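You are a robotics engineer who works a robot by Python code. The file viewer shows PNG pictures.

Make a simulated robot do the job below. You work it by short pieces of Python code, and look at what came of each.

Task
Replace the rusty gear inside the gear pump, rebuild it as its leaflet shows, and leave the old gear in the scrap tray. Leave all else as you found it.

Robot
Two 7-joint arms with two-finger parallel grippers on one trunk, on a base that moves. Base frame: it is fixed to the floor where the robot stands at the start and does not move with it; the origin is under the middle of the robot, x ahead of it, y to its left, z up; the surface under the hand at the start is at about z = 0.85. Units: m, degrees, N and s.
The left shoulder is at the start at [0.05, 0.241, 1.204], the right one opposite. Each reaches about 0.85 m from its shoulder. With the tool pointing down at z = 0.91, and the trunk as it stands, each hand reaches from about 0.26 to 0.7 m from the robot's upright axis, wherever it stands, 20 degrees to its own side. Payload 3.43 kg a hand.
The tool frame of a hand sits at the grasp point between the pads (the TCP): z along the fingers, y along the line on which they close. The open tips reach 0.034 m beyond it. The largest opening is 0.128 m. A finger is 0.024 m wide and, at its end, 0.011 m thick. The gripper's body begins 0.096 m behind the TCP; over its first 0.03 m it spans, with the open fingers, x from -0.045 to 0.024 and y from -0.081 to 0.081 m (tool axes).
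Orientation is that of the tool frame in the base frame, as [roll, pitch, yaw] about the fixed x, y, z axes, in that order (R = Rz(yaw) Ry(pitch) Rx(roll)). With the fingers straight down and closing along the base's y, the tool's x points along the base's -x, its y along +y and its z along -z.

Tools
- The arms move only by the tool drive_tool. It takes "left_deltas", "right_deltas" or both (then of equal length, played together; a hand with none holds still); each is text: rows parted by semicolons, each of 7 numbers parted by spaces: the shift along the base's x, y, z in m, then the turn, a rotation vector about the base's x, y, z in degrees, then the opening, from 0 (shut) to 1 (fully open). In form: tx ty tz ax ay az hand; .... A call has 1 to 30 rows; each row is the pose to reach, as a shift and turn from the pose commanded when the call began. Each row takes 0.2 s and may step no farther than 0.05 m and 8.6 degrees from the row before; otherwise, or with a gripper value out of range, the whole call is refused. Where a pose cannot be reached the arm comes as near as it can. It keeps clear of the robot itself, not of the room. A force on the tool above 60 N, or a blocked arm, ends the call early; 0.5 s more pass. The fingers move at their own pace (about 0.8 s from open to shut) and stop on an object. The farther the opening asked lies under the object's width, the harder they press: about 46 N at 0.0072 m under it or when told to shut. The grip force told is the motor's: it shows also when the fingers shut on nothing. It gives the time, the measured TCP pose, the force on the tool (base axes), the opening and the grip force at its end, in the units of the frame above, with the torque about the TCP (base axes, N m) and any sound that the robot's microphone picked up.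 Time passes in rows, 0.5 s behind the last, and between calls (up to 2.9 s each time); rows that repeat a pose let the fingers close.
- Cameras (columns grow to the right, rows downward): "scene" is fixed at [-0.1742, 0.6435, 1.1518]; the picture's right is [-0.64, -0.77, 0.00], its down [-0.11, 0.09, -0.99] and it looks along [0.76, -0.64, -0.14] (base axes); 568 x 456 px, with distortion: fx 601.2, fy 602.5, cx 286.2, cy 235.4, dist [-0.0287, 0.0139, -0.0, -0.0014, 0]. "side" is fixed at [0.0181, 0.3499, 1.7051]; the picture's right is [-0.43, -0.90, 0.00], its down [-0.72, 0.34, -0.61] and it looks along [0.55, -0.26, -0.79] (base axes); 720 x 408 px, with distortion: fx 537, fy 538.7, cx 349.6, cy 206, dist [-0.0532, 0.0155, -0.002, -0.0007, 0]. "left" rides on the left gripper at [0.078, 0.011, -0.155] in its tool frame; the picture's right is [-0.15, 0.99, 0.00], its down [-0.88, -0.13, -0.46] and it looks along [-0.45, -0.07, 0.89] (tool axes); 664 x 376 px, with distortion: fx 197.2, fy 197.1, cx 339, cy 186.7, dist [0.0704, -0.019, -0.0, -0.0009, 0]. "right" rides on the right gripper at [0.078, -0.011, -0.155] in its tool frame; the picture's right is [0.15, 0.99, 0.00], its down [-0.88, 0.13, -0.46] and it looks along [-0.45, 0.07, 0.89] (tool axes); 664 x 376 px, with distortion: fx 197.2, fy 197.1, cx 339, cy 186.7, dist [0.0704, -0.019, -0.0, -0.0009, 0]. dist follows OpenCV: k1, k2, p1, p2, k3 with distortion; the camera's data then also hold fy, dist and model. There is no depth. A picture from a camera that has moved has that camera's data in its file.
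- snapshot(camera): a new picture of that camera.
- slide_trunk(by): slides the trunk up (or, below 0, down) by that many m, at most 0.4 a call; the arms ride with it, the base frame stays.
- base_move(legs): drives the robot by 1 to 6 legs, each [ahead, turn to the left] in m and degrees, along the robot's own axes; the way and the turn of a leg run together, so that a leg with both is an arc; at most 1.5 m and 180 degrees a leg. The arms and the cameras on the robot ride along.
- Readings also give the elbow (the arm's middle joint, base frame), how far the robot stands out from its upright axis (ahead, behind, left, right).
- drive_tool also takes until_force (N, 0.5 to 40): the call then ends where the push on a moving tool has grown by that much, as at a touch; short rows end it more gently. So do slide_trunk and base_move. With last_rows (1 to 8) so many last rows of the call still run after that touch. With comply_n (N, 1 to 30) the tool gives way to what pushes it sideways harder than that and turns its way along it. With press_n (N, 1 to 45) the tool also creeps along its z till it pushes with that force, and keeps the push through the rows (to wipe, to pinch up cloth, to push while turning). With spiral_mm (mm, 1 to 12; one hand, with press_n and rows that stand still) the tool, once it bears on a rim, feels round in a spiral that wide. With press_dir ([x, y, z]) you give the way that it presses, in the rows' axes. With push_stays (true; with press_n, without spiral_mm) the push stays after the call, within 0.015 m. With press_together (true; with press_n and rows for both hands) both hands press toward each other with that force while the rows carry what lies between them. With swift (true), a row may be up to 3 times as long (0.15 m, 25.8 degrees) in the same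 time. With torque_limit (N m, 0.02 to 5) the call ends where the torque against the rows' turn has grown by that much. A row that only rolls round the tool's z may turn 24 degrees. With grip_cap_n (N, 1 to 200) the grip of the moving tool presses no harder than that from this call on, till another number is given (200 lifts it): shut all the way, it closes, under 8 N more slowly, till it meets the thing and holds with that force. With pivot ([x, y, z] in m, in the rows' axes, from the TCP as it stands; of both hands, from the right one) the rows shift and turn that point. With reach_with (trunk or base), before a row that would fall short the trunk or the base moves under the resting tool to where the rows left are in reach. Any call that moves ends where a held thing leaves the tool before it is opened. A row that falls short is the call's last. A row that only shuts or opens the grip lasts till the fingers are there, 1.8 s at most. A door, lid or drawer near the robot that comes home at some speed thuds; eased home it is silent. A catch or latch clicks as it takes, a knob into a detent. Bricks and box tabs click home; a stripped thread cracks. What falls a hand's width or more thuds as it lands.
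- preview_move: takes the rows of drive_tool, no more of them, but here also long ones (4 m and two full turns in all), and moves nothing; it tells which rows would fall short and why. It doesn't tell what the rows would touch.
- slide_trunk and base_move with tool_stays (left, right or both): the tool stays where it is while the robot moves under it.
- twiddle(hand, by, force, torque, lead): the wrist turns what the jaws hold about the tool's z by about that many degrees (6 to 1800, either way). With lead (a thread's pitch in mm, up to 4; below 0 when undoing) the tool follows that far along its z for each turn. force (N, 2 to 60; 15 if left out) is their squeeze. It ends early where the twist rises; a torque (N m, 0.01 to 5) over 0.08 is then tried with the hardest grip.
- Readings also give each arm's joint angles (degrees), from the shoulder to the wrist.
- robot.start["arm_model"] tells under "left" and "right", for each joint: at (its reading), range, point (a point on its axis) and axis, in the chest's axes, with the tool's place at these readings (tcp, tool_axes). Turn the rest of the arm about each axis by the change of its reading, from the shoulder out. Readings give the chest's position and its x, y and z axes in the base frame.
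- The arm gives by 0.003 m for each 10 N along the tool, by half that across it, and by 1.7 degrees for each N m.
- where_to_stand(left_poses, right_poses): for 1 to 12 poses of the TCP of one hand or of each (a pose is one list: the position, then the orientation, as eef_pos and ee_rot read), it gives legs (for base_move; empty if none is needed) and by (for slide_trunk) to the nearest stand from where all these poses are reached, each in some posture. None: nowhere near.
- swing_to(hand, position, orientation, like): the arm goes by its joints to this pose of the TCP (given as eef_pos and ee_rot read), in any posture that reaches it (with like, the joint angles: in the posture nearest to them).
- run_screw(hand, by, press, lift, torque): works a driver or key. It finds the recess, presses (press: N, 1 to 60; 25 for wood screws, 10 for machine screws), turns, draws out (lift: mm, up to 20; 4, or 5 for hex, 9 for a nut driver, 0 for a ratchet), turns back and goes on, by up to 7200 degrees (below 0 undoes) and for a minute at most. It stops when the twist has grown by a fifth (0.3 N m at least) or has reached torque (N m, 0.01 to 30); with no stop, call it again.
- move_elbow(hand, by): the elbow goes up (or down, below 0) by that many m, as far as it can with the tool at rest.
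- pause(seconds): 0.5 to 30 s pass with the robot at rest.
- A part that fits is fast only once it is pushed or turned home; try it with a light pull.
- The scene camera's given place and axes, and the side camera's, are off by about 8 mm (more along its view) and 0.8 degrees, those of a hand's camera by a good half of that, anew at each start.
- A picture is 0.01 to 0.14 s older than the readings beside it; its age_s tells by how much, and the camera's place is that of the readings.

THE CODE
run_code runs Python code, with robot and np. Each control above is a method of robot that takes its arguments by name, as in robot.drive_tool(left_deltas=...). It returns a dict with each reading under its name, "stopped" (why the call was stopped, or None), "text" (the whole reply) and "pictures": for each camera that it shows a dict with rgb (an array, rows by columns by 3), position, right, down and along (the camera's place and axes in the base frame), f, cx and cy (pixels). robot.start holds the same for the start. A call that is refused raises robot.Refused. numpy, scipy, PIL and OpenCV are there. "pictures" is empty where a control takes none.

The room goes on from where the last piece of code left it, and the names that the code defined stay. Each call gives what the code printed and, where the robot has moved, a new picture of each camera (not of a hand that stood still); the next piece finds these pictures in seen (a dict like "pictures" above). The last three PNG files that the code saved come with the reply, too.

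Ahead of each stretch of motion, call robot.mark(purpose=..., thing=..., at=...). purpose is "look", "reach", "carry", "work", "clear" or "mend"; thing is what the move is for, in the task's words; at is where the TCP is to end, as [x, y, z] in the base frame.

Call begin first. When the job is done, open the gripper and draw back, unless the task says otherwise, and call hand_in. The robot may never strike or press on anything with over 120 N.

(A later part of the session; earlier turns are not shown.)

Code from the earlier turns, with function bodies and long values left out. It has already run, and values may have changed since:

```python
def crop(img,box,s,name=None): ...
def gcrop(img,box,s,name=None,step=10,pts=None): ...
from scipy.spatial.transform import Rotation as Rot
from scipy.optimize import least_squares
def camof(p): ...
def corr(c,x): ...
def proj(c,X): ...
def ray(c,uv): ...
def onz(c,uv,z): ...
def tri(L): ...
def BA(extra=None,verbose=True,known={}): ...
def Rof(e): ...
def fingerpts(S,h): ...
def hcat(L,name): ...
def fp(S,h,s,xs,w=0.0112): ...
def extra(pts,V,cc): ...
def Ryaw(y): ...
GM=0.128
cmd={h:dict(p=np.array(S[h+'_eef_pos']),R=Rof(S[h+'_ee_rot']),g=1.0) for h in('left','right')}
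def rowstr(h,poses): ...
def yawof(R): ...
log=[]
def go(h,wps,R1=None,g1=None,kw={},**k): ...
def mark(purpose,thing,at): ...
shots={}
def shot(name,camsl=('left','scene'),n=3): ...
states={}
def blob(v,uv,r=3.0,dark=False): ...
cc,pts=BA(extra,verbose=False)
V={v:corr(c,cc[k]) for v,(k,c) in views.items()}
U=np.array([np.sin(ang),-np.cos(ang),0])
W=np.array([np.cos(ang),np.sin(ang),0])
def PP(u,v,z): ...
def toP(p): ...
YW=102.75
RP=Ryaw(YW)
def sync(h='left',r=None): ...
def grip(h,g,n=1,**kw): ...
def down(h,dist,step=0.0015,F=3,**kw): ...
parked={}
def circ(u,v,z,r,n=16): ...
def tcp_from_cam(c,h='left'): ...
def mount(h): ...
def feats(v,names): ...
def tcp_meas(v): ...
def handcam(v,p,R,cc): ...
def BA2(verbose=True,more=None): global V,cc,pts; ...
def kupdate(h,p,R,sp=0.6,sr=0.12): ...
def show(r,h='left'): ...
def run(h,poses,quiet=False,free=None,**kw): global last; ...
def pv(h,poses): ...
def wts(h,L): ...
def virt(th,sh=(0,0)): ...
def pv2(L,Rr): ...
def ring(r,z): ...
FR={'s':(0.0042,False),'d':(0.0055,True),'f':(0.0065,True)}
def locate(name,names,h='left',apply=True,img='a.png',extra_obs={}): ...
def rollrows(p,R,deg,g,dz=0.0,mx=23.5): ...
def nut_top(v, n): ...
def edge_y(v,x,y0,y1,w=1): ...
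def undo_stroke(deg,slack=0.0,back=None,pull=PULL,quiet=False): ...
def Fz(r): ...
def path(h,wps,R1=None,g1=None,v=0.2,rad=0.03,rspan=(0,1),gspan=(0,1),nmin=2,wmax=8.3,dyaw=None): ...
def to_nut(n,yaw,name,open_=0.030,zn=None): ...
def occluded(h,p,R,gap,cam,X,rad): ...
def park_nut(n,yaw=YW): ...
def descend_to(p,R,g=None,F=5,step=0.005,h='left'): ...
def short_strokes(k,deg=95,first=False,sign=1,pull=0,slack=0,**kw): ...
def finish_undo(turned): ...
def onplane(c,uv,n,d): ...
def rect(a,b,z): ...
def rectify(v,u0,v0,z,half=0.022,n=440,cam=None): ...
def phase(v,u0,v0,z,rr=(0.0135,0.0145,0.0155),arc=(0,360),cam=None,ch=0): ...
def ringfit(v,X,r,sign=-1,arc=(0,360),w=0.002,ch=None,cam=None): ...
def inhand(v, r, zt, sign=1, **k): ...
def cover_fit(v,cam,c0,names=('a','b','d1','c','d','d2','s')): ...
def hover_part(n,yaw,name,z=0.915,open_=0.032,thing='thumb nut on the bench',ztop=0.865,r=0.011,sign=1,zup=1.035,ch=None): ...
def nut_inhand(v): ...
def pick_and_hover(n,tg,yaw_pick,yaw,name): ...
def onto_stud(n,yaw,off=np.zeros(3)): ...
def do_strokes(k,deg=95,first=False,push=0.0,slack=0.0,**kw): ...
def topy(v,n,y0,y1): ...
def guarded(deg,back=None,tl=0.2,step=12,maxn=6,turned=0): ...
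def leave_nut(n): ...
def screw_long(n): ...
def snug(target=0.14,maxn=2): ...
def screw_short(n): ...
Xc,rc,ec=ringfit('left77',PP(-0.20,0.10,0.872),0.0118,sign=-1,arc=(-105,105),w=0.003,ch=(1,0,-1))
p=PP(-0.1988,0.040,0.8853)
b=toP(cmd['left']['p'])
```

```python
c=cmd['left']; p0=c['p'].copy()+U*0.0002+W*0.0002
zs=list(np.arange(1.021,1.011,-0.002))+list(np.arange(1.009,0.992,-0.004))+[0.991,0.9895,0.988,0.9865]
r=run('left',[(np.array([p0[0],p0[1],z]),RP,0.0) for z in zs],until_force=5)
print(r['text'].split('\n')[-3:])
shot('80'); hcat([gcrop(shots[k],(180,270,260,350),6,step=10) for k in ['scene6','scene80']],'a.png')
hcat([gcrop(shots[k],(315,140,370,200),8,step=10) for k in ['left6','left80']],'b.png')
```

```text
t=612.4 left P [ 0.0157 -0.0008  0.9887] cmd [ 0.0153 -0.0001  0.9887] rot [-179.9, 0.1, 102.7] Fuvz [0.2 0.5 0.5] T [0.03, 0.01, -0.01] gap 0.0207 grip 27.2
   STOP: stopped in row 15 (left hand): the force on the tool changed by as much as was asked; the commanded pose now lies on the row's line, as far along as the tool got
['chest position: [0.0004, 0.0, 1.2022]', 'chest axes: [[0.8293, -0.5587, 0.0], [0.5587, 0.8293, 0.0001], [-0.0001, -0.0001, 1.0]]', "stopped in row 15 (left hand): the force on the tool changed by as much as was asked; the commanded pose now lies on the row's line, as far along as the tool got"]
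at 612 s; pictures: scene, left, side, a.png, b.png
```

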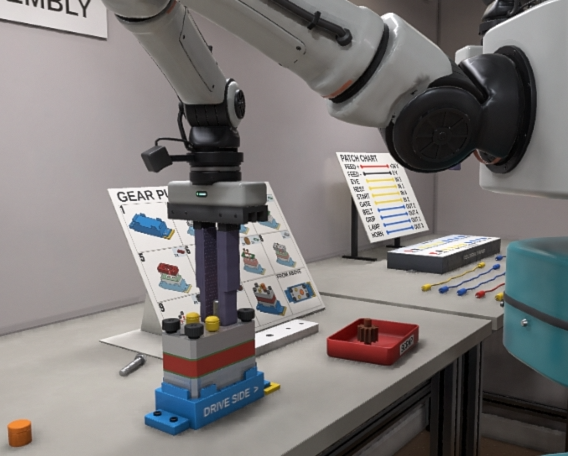

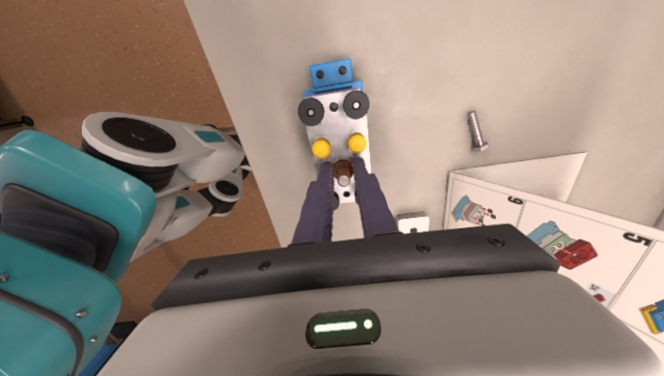

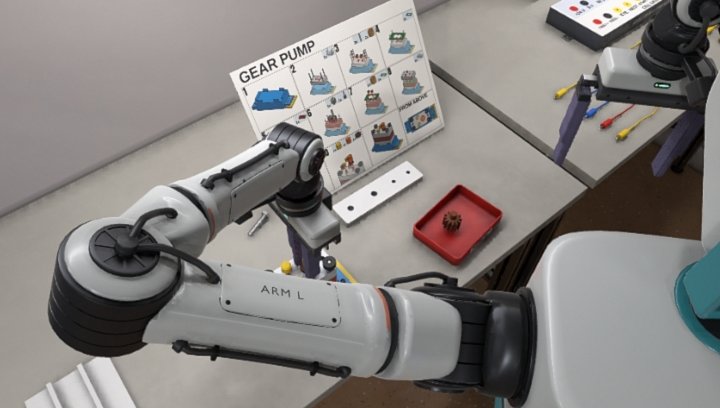

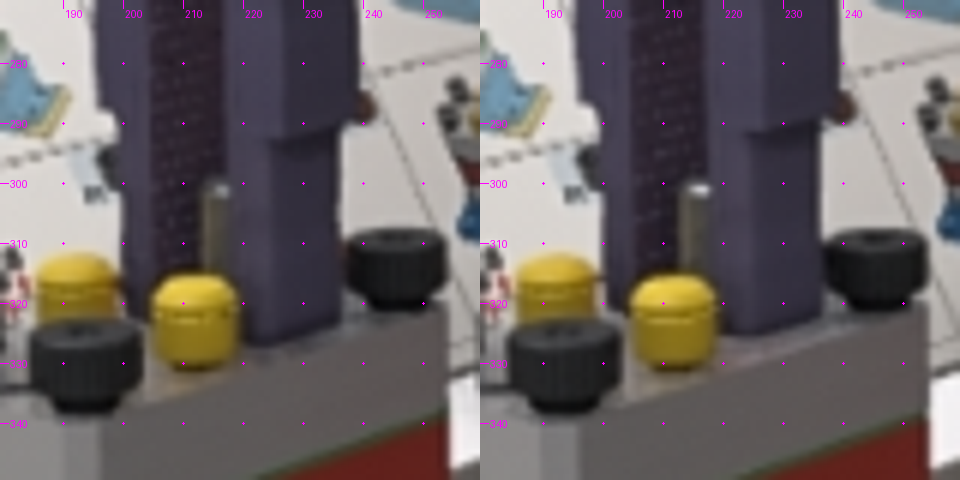

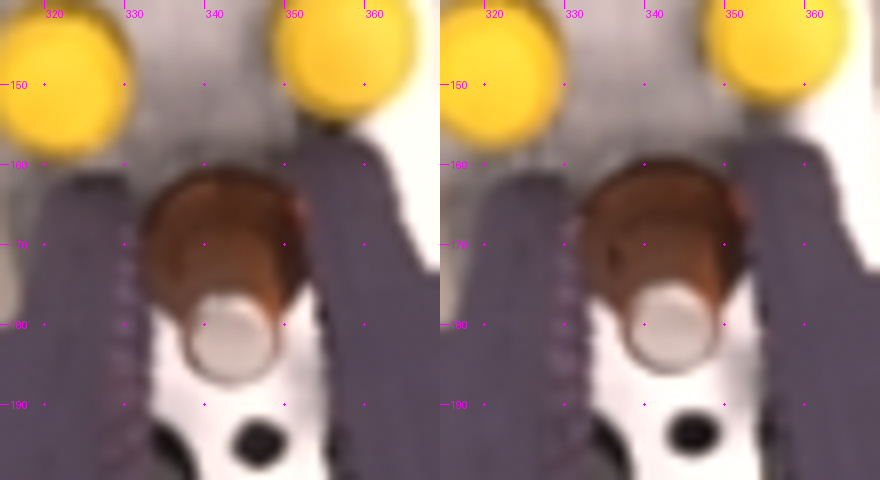

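```python
for i,l in enumerate(log[:22]):
    t=l['text'].split('\n'); ex=[x for x in t if 'sound' in x.lower() or 'hear' in x.lower() or 'stopped' in x.lower()]
    print(i,l.get('clock'),toP(np.array(l['left_eef_pos'])),l['left_wrist_force'],l['left_finger_gap'],l['left_grip_force'],ex)
print([ (i,l['clock'],[x for x in l['text'].split('\n') if 'sound' in x.lower() or 'hear' in x.lower()]) for i,l in enumerate(log) if 'sound' in l['text'].lower() or 'hear' in l['text'].lower()])
```

```text
0 3.6 [0.0167 0.0005 1.0488] [0.4, -0.3, -0.2] 0.0422 0.1 []
1 4.8 [ 0.015  -0.0004  1.0043] [-0.6, -0.2, 0.1] 0.0362 0.0 []
2 5.5 [ 0.0151 -0.0003  1.0043] [-0.1, -0.1, -0.6] 0.0229 46.3 []
3 7.0 [ 0.0156 -0.0001  1.0122] [0.6, -1.6, -1.7] 0.0229 45.7 []
4 8.2 [0.0153 0.0005 1.0348] [0.3, 0.5, 0.6] 0.0229 46.2 ['heard: pop']
5 11.0 [-0.1993  0.1007  0.8974] [-0.1, 0.0, -0.5] 0.0229 45.9 []
6 13.4 [-0.2     0.1014  0.8865] [-0.1, -0.5, 0.7] 0.0229 46.2 ["stopped in row 10 (left hand): the force on the tool changed by as much as was asked; the commanded pose now lies on the row's line, as far along as the tool got"]
7 14.2 [-0.1999  0.1013  0.8866] [0.2, -0.3, 0.0] 0.0318 0.0 []
8 17.2 [0.0156 0.0001 1.0214] [-0.6, -0.9, 0.4] 0.0318 0.1 []
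9 18.3 [ 0.014  -0.002   0.9878] [0.2, 0.3, 2.2] 0.0318 0.3 []
10 19.1 [ 0.0149 -0.0004  0.9882] [1.2, -0.5, 2.8] 0.0206 46.2 []
11 21.3 [ 0.0133 -0.0016  1.0307] [0.5, 0.3, 0.4] 0.0206 46.3 []
12 23.9 [-0.1988  0.0385  0.8898] [-0.2, 0.8, -0.5] 0.0206 45.7 []
13 25.6 [-0.1999  0.0403  0.8841] [-0.2, 0.1, -0.5] 0.0206 45.9 ["stopped in row 6 (left hand): the force on the tool changed by as much as was asked; the commanded pose now lies on the row's line, as far along as the tool got"]
14 26.4 [-0.1999  0.0403  0.884 ] [0.2, 0.3, -0.5] 0.0303 0.1 []
15 30.4 [-0.203  -0.1484  1.0562] [-0.4, 0.3, 0.2] 0.0303 0.0 []
16 34.0 [ 0.0461 -0.0195  0.9938] [-0.3, -0.2, -0.9] 0.0303 0.0 []
17 44.0 [ 0.0455 -0.0197  0.9942] [-0.4, -0.5, 0.2] 0.0271 0.0 []
18 44.8 [ 0.0454 -0.0197  0.9942] [1.5, 0.5, 0.0] 0.0209 26.4 []
19 47.7 [ 0.0453 -0.0202  0.996 ] [0.5, 1.9, 0.3] 0.0209 26.7 []
20 54.4 [ 0.0466 -0.0193  0.996 ] [0.1, 0.1, -3.5] 0.0209 26.8 []
21 61.3 [ 0.0464 -0.019   0.997 ] [1.5, 2.9, -0.8] 0.0209 26.8 []
[(4, 8.2, ['heard: pop'])]
at 612 s; pictures: none, as the robot has not moved
```

```python
mark('clear','shaft seal',PP(0.0153,0,1.035))
grip('left',0.031/GM,quiet=True)
tgt,rr,e=hover_part('cap',YW,'81',z=0.915,open_=0.034,thing='orange shaft cap on the bench',ztop=0.872,r=0.0118,sign=-1,ch=(1,0,-1),zup=1.045)
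print(toP(tgt),toP(parked['cap'][0]))
hcat([gcrop(shots[k],(180,270,260,350),6,step=10) for k in ['scene0','scene81']],'b.png')
```

```text
t=616.2 left P [-0.2005  0.1026  0.9154] cmd [-0.2002  0.1019  0.9153] rot [179.9, 0.0, 102.5] Fuvz [ 0.2 -0.7 -0.3] T [0.05, 0.02, -0.04] gap 0.034 grip 0.1
part [-0.2005  0.1005  0.872 ] r 11.75 e 0.07 from hand [-1.6 -0. ]
[-0.2005  0.1003  0.872 ] [-0.2     0.1014  0.8865]
at 616 s; pictures: scene, left, side, a.png, b.png
```

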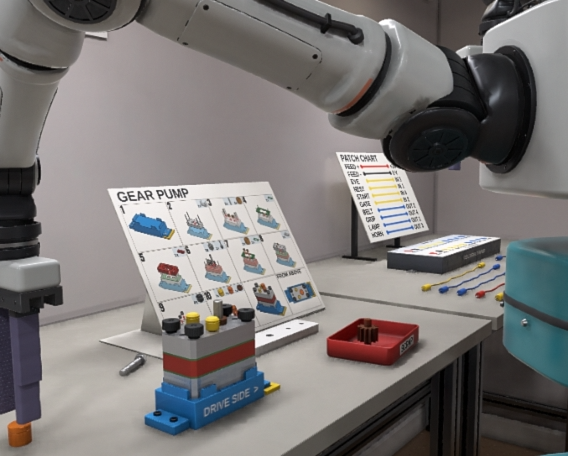

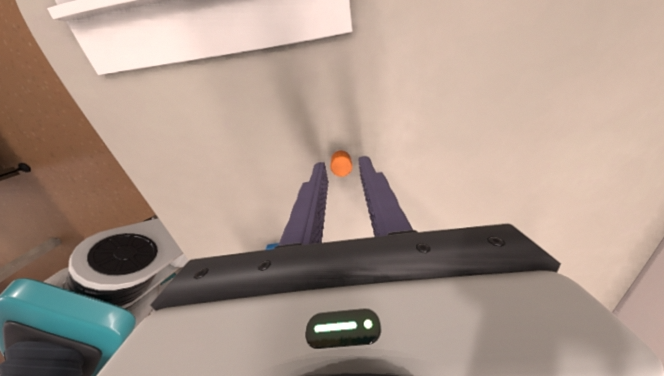

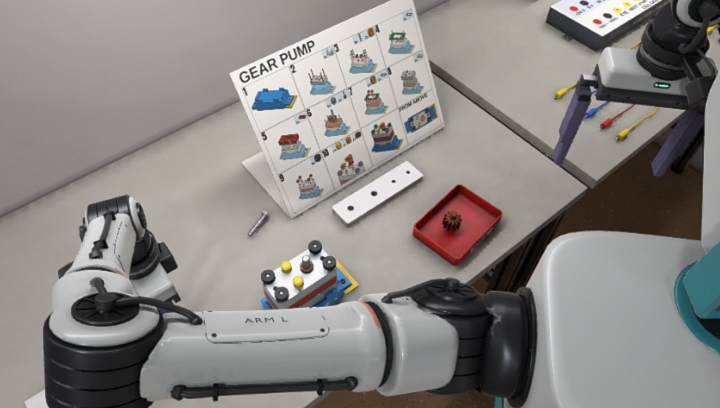

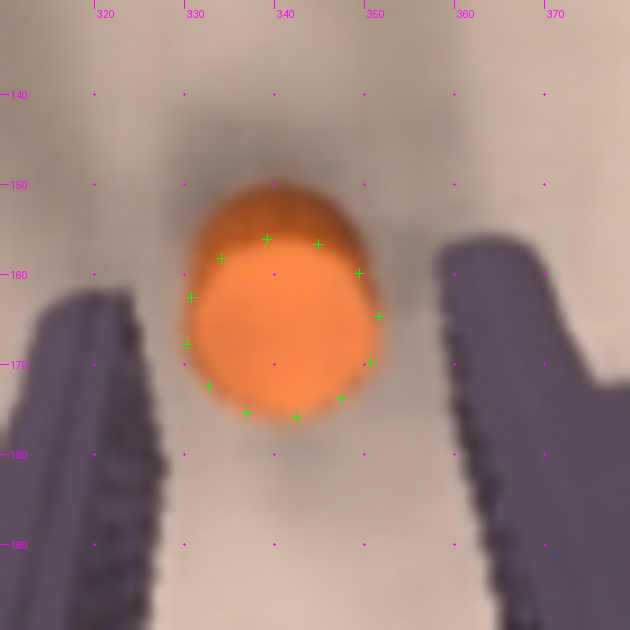

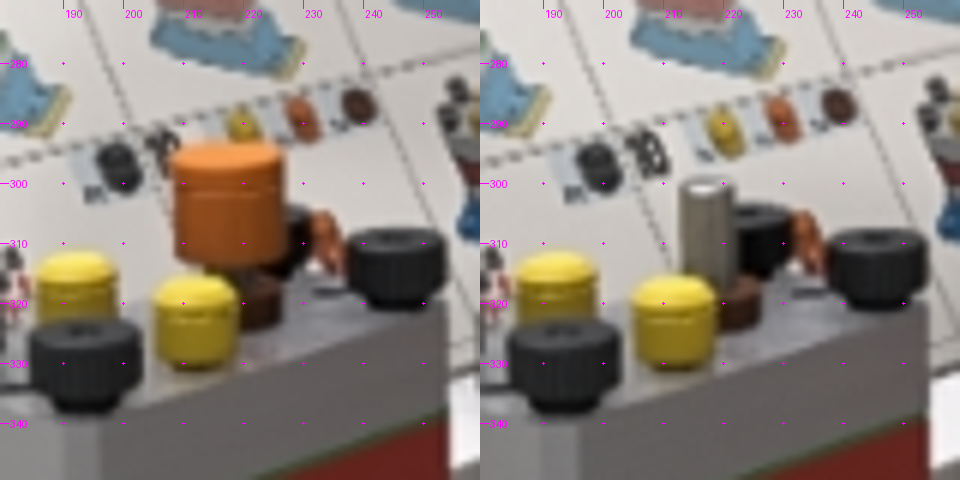

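```python
p=PP(-0.2003,0.1003,0.8868)
mark('reach','orange shaft cap on the bench',p)
r=descend_to(p,RP,F=5,step=0.006)
r=grip('left',0.0,grip_cap_n=200)
shot('82')
for v in ['left2','left3','left4','left82']:
    print(v,inhand(v,0.0118,0.0155,sign=-1,arc=(-70,71),w=0.002,ch=(1,0,-1)),inhand(v,0.0118,0.0155,sign=-1,arc=(0,360),w=0.002), toP(np.array(states[v]['left_eef_pos'])), states[v]['left_finger_gap'])
hcat([gcrop(shots[k],(315,140,370,200),7,step=10) for k in ['left2','left3','left4','left82']],'a.png')
```

```text
t=617.8 left P [-0.2005  0.1     0.8868] cmd [-0.2003  0.1002  0.8868] rot [179.9, 0.0, 103.1] Fuvz [ 0.2 -0.2  0.5] T [-0.01, 0.01, 0.0] gap 0.034 grip 0.1
t=618.6 left P [-0.2005  0.0999  0.8868] cmd [-0.2003  0.1002  0.8868] rot [179.9, 0.0, 103.1] Fuvz [-0.1  0.3 -0.1] T [0.0, -0.02, 0.0] gap 0.0229 grip 45.4
left2 (array([-0.09, -0.21, 15.5 ]), np.float64(11.71), np.float64(0.16)) (array([ 0.09,  0.28, 15.5 ]), np.float64(11.89), np.float64(0.39)) [ 0.0151 -0.0003  1.0043] 0.0229
left3 (array([-0.22, -0.07, 15.5 ]), np.float64(11.73), np.float64(0.11)) (array([ 0.67,  0.23, 15.5 ]), np.float64(11.33), np.float64(0.18)) [ 0.0156 -0.0001  1.0122] 0.0229
left4 (array([ 0.2 , -0.17, 15.5 ]), np.float64(11.96), np.float64(0.05)) (array([ 0.91, -0.13, 15.5 ]), np.float64(10.99), np.float64(0.15)) [-0.2     0.1014  0.8865] 0.0229
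left82 (array([-0.83, -0.2 , 15.5 ]), np.float64(11.77), np.float64(0.12)) (array([ 0.12, -0.03, 15.5 ]), np.float64(11.02), np.float64(0.1)) [-0.2005  0.0999  0.8868] 0.0229
at 619 s; pictures: scene, left, side, a.png
```

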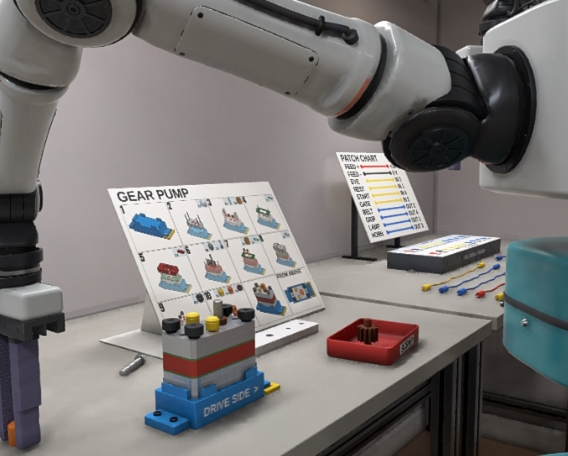

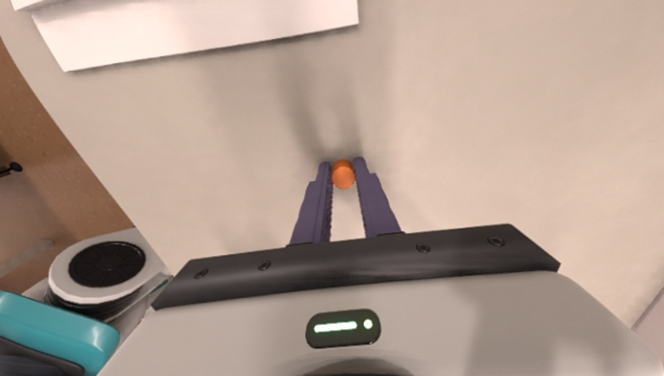

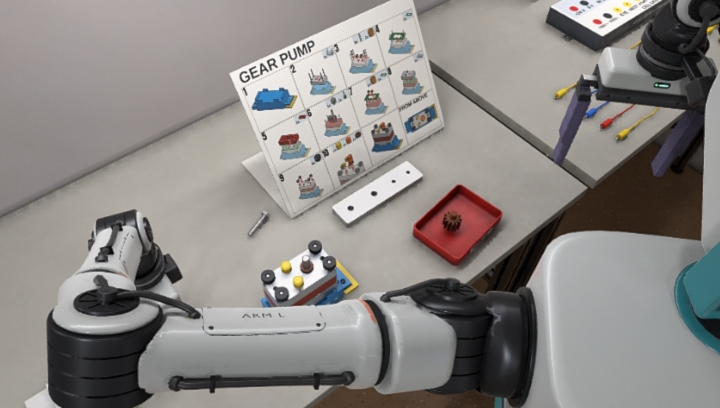

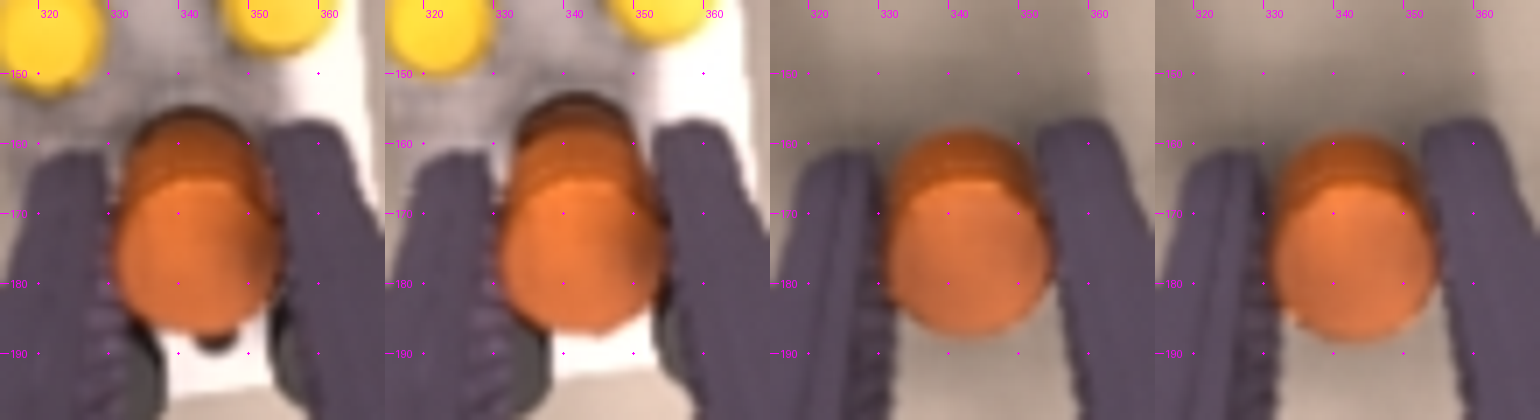

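```python
def locate_stored(v,names,h='left'):
    p,R=tcp_meas(v); gap=states[v][h+'_finger_gap']; p0,R0=p,R
    for it in range(2):
        cam=handcam(v,p,R,cc); F={}
        for n in names:
            rad,dk=FR[n[0]]
            if occluded(h,p,R,gap,cam,pts[n],rad): continue
            uv=proj(cam,pts[n])[0]; q=(pts[n]-cam['pos'])@cam['R']; px=197/np.sqrt(np.linalg.norm(q)*q[2])
            try: b=blob(v,uv,rad*px+0.5,dk)
            except Exception: continue
            if np.all(np.isfinite(b)) and np.linalg.norm(np.array(b)-uv)<3: F[n]=b
        def res(x):
            c=handcam(v,p0+x[:3],Rot.from_rotvec(x[3:]).as_matrix()@R0,cc)
            return np.r_[((proj(c,np.array([pts[n] for n in F]))-np.array(list(F.values())))/0.25).ravel(),x[:3]/0.0006,x[3:]/np.radians(0.1)]
        s=least_squares(res,np.zeros(6),x_scale=0.001,loss='soft_l1',f_scale=1.5)
        p=p0+s.x[:3]; R=Rot.from_rotvec(s.x[3:]).as_matrix()@R0
    print(v,'loc',toP(p),'tip',toP(p+R[:,2]*0.034),list(F))
    return p,R
FN=['sA','sB','dw1','fLN','fLF']
for v in ['left2','left3','left6','left80']: locate_stored(v,FN)
b=toP(cmd['left']['p'])
mark('carry','orange shaft cap onto the drive shaft',PP(0.0142,0,1.0044))
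r=go('left',[PP(b[0],b[1],1.032),PP(0.0146,0.0002,1.044),PP(0.0146,0.0002,1.0245)],RP,0.0,rad=[0.07,0.016])
F=locate('83',FN,apply=False,img=None)
shot('83s',('scene',)); hcat([gcrop(shots[k],(180,260,260,340),7) for k in ['scene3','scene83s']],'c.png')
hcat([gcrop(shots[k],(315,140,370,200),9,step=10) for k in ['left3','left83']],'b.png')
```

```text
left2 loc [0.0156 0.0005 1.0048] tip [0.0156 0.0006 0.9708] ['sA', 'sB', 'dw1', 'fLN', 'fLF']
left3 loc [0.0153 0.0003 1.0124] tip [0.0153 0.0004 0.9784] ['sA', 'sB', 'dw1', 'fLN', 'fLF']
left6 loc [ 0.0143 -0.0008  0.9881] tip [ 0.0144 -0.0008  0.9541] ['sA', 'sB', 'dw1', 'fLN', 'fLF']
left80 loc [ 0.0153 -0.0003  0.9895] tip [ 0.0153 -0.0003  0.9555] ['sA', 'sB', 'dw1', 'fLN', 'fLF']
t=621.6 left P [ 0.0147 -0.0005  1.0248] cmd [ 0.0147 -0.0001  1.0246] rot [-180.0, -0.1, 102.6] Fuvz [-0.1  0.1  0.1] T [0.0, 0.01, 0.0] gap 0.0229 grip 45.9
loc [ 0.015  -0.0006  1.0245] tip [ 0.0149 -0.0007  0.9905] [-179.88   -0.13  102.69] vs read [-0.2 -0.6  0.1] vs cmd [-0.5 -0.5 -0.1] {'sA': 0.12, 'sB': 0.08, 'dw1': 0.11, 'fLN': 0.07, 'fLF': 0.16}
at 622 s; pictures: scene, left, side, c.png, b.png
```

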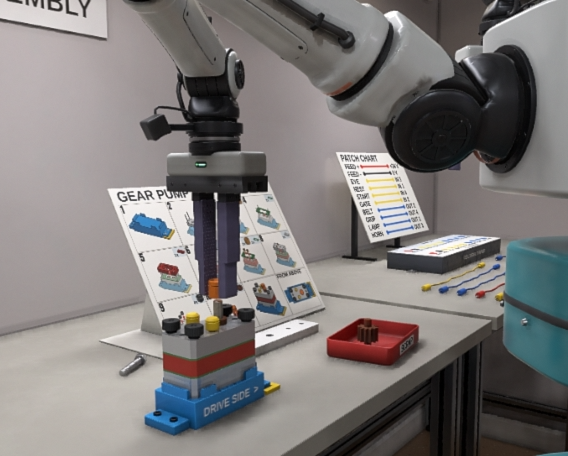

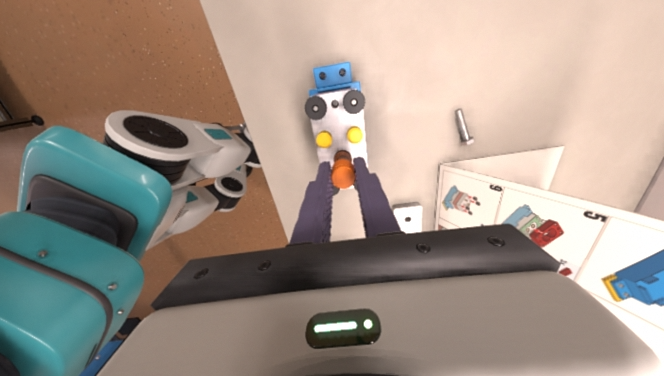

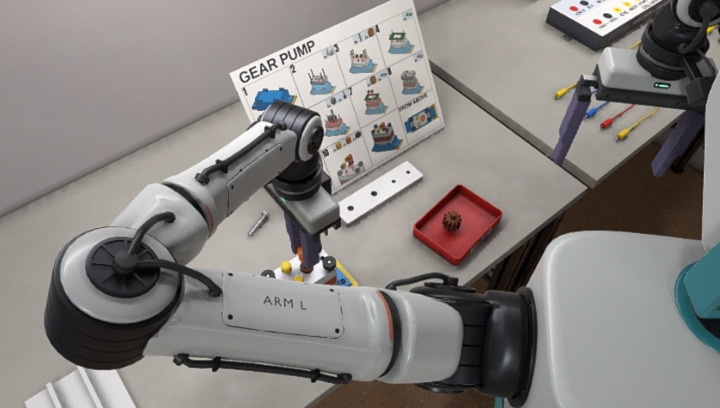

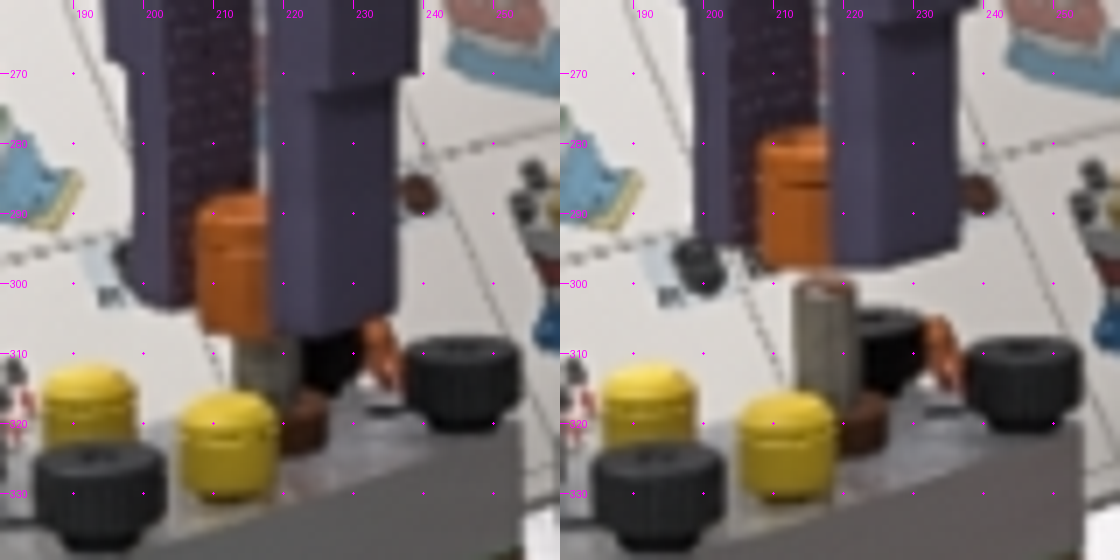

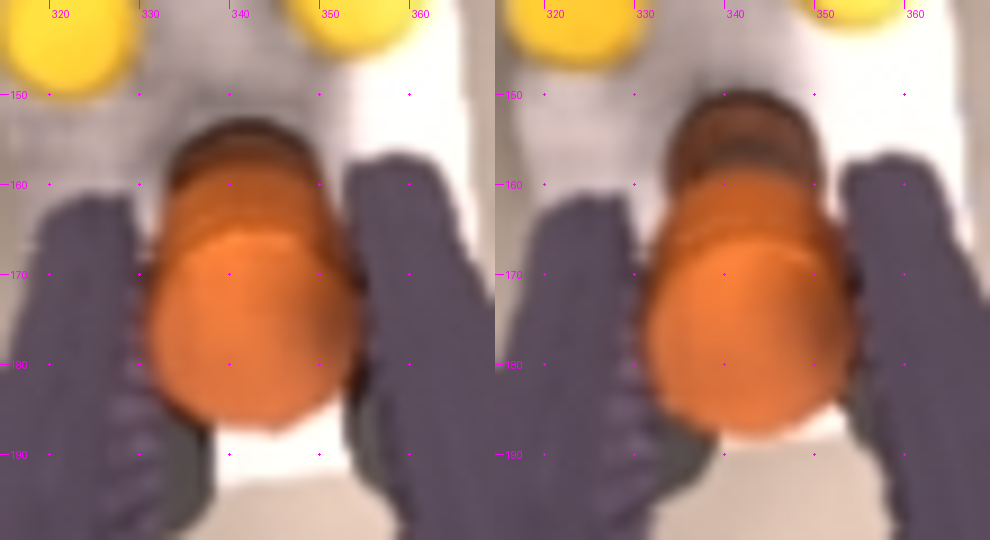

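```python
mark('work','press the orange cap onto the drive shaft',PP(0.0146,0,1.0044))
c=cmd['left']; p0=c['p'].copy()-U*0.0004+W*0.0006
zs=list(np.arange(1.023,1.0005,-0.0015))
r=run('left',[(np.array([p0[0],p0[1],z]),RP,0.0) for z in zs],until_force=10)
print(r['text'].split('\n')[-3:])
shot('84'); hcat([gcrop(shots[k],(180,270,260,350),6,step=10) for k in ['scene2','scene84']],'a.png')
hcat([gcrop(shots[k],(315,140,370,200),8,step=10) for k in ['left2','left84']],'b.png')
locate_stored('left84',FN)
```

```text
t=625.1 left P [0.0149 0.0013 1.0075] cmd [0.0143 0.0005 1.0075] rot [-179.9, -0.1, 102.6] Fuvz [ 0.2 -0.6 -1.8] T [0.0, 0.01, 0.0] gap 0.0229 grip 46.0
   STOP: stopped in row 15 (left hand): the force on the tool changed by as much as was asked; the commanded pose now lies on the row's line, as far along as the tool got
['chest position: [0.0004, 0.0001, 1.202]', 'chest axes: [[0.8293, -0.5588, 0.0], [0.5588, 0.8293, -0.0001], [0.0, 0.0, 1.0]]', "stopped in row 15 (left hand): the force on the tool changed by as much as was asked; the commanded pose now lies on the row's line, as far along as the tool got"]
left84 loc [ 0.0148 -0.      1.0077] tip [ 0.0147 -0.0002  0.9737] ['sA', 'sB', 'dw1', 'fLN', 'fLF']
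at 625 s; pictures: scene, left, side, a.png, b.png
```

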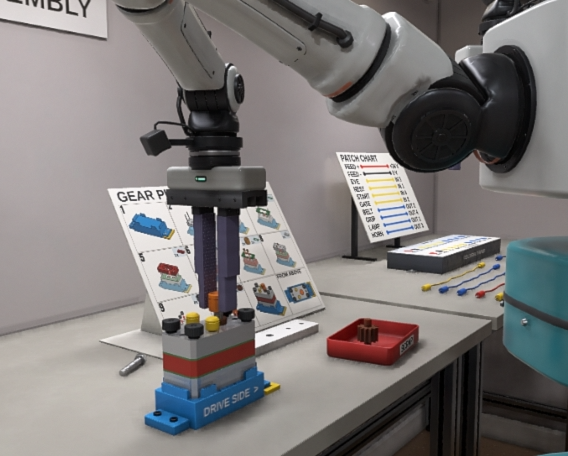

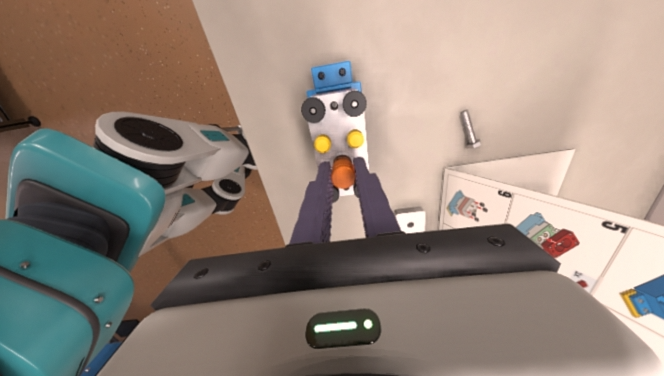

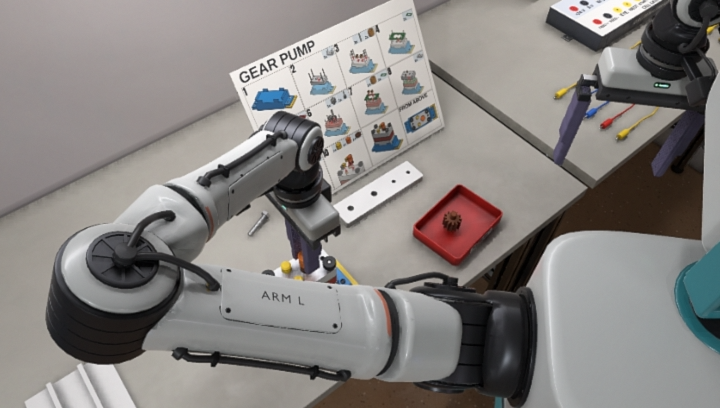

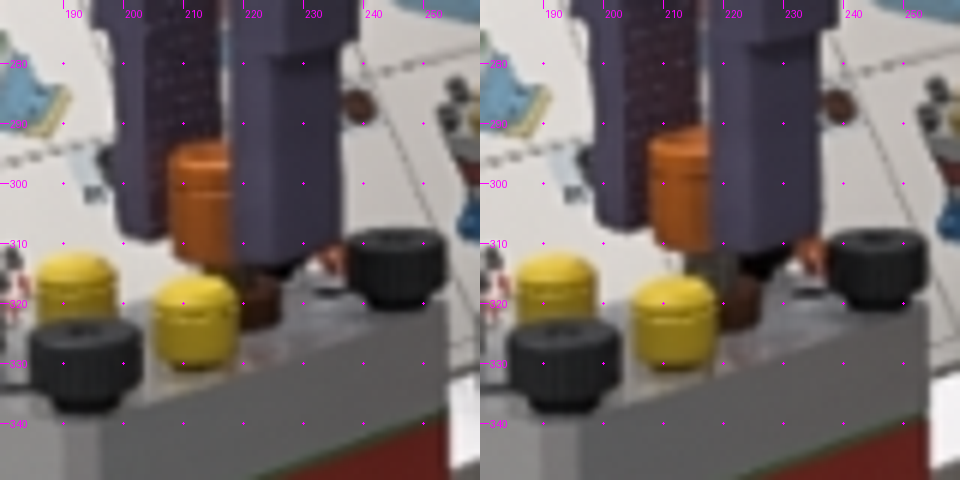

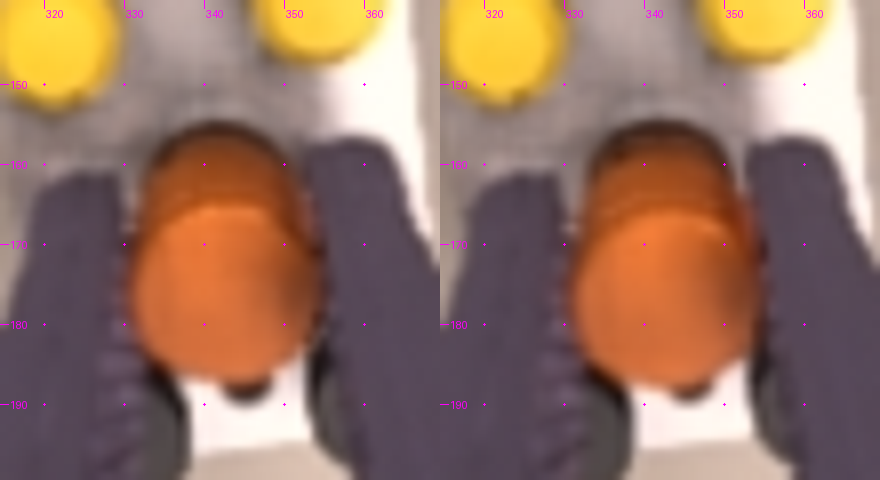

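```python
c=cmd['left']; p0=c['p'].copy()
zs=[1.006,1.0045,1.003,1.0015,1.0003,1.0003,1.0003]
r=run('left',[(np.array([p0[0],p0[1],z]),RP,0.0) for z in zs],free=False)
print(r['text'])
shot('85'); hcat([gcrop(shots[k],(195,280,245,335),8,step=10) for k in ['scene2','scene84','scene85']],'a.png')
locate_stored('left85',FN)
```

```text
t=626.5 left P [0.0138 0.0007 1.0043] cmd [0.0143 0.0005 1.0003] rot [-180.0, 0.0, 102.6] Fuvz [ 0.6 -2.1  8.1] T [-0.03, 0.05, 0.01] gap 0.0229 grip 46.5
    {'heard': 'snap'}
clock: 626.5
left_eef_pos: [0.4532, 0.224, 1.0043]
left_ee_rot: [-180.0, 0.0, 102.6]
left_wrist_force: [-1.9, -0.7, 8.6]
left_mean force: [-1.92, -1.08, 8.06]
left_wrist_torque: [-0.03, 0.05, 0.01]
left_finger_gap: 0.0229
left_grip_force: 46.5
left_joint angles: [31.8, 123.3, -41.9, 131.9, 108.5, -68.2, -25.5]
left_elbow: [0.2662, 0.4334, 1.3461]
right_eef_pos: [0.3183, -0.1944, 1.1765]
right_ee_rot: [179.8, 0.1, 145.9]
right_wrist_force: [-0.7, -0.3, -0.4]
right_mean force: [0.08, -0.2, -0.8]
right_wrist_torque: [0.0, -0.02, -0.01]
right_finger_gap: 0.1278
right_grip_force: 0.2
right_joint angles: [118.0, 9.8, -83.9, 89.3, -62.1, 100.2, -96.4]
right_elbow: [0.1164, -0.4079, 1.3501]
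left joints allow a turn about the tool's z of: [150.0, -210.0]
trunk travel left (down, up): [-0.374, 0.027]
robot x, y, heading: [0.0006, -0.003, -33.9]
stands out: [0.417, 0.28, 0.575, 0.331]
chest position: [-0.0016, -0.0012, 1.2024]
chest axes: [[0.8293, -0.5587, 0.0005], [0.5587, 0.8293, 0.0008], [-0.0008, -0.0004, 1.0]]
heard: snap
left85 loc [ 0.0147 -0.      1.0042] tip [ 0.0147 -0.      0.9702] ['sA', 'sB', 'dw1', 'fLN', 'fLF']
at 627 s; pictures: scene, left, side, a.png
```

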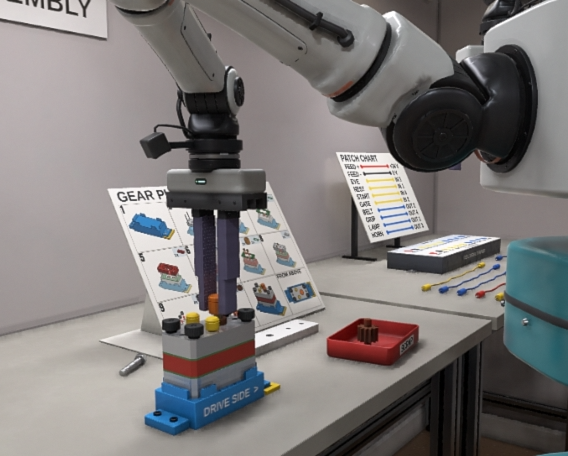

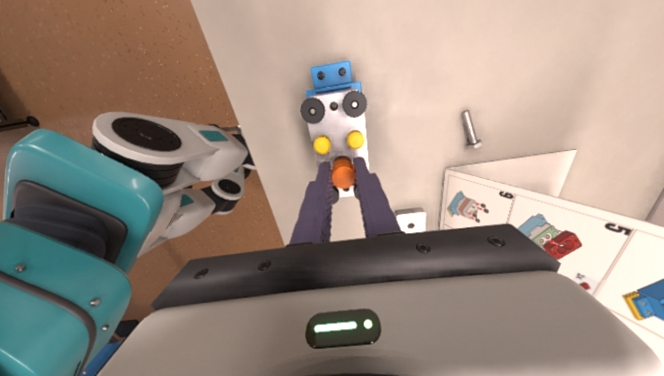

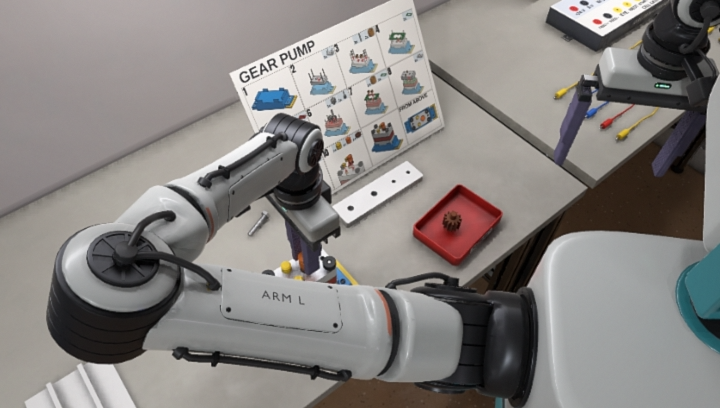

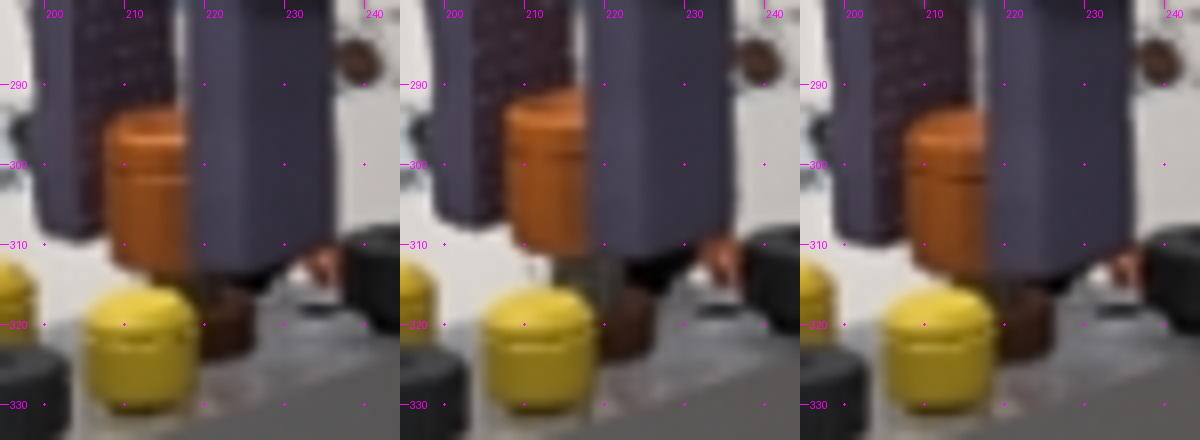

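```python
c=cmd['left']; p0=c['p'].copy()-W*0.0003
zs=[1.003,1.0052,1.0052,1.0052,1.0052]
r=run('left',[(np.array([p0[0],p0[1],z]),RP,0.0) for z in zs],free=False)
print([x for x in r['text'].split('\n') if 'force' in x or 'heard' in x])
shot('86'); hcat([gcrop(shots[k],(195,280,245,335),8,step=10) for k in ['scene2','scene85','scene86']],'a.png')
locate_stored('left86',FN)
```

```text
t=627.6 left P [0.0138 0.0007 1.0047] cmd [0.0143 0.0002 1.0052] rot [-179.9, -0.1, 102.6] Fuvz [-0.2 -0.1 -2.2] T [-0.04, -0.01, 0.0] gap 0.0229 grip 46.0
['left_wrist_force: [0.0, 0.5, -2.5]', 'left_mean force: [-0.19, 0.2, -2.17]', 'left_grip_force: 46.0', 'right_wrist_force: [0.1, -0.2, 0.7]', 'right_mean force: [-0.02, 0.05, -0.23]', 'right_grip_force: 0.2']
left86 loc [0.0148 0.0001 1.0045] tip [0.0147 0.     0.9705] ['sA', 'sB', 'dw1', 'fLN', 'fLF']
at 628 s; pictures: scene, side, a.png
```

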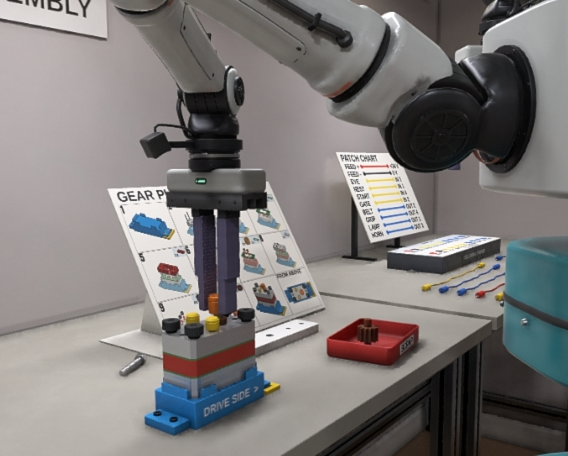

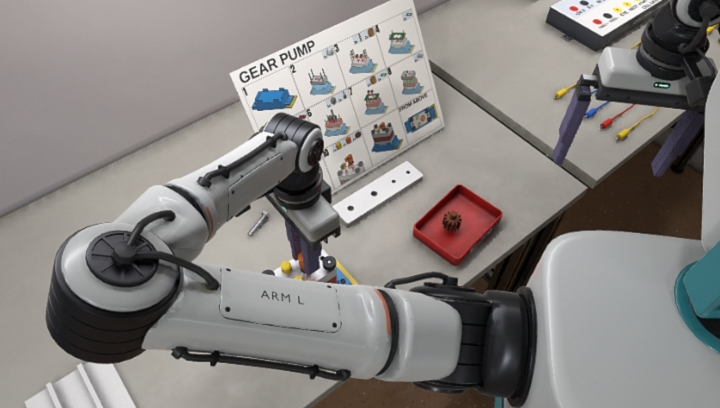

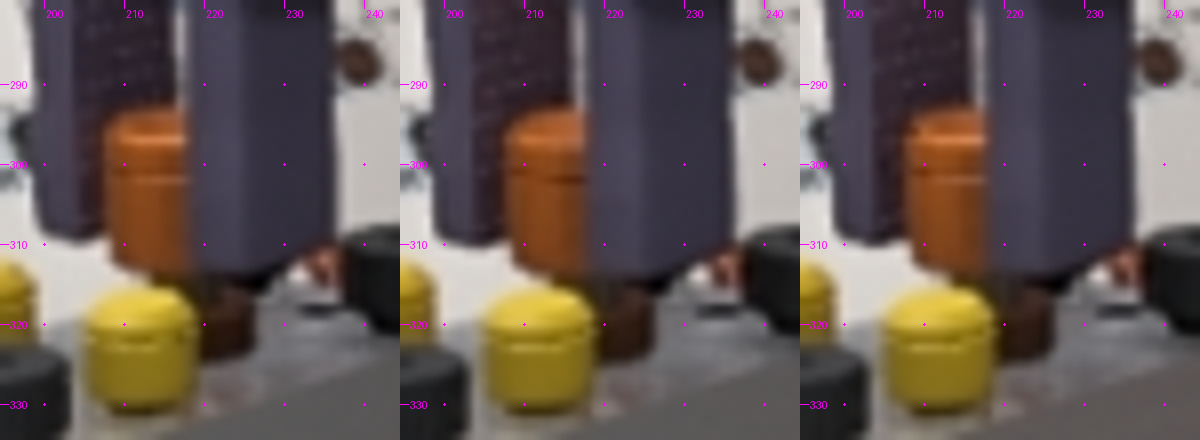

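```python
end=PP(-0.03,-0.02,1.13)
mark('clear','gear pump',end)
c=cmd['left']; p0=c['p'].copy(); p0[2]=1.0037
r=run('left',[(p0,RP,0.0),(p0,RP,0.036/GM)],free=False)
r=go('left',[np.array([p0[0],p0[1],1.075]),end],RP,1.0,rad=[0.03],gspan=(0.3,1.0))
shot('87',('left','scene','side'))
hcat([gcrop(shots[k],(135,275,295,440),5,step=20) for k in ['scene0','scene87']],'a.png')
gcrop(shots['left87'],(270,80,420,240),6,'b.png',step=20)
print([x for x in r['text'].split('\n') if 'heard' in x or 'stopped' in x])
```

```text
t=628.5 left P [ 0.0147 -0.0007  1.0046] cmd [0.0143 0.0002 1.0037] rot [-179.9, -0.1, 102.9] Fuvz [ 0.   0.  -0.2] T [0.0, 0.02, 0.01] gap 0.036 grip 0.1
t=630.0 left P [-0.0299 -0.0199  1.1316] cmd [-0.03   -0.0199  1.1311] rot [-179.8, 0.2, 102.9] Fuvz [-0.   0.8  0.2] T [0.02, 0.0, 0.01] gap 0.1279 grip 0.1
[]
at 630 s; pictures: scene, left, side, a.png, b.png
```

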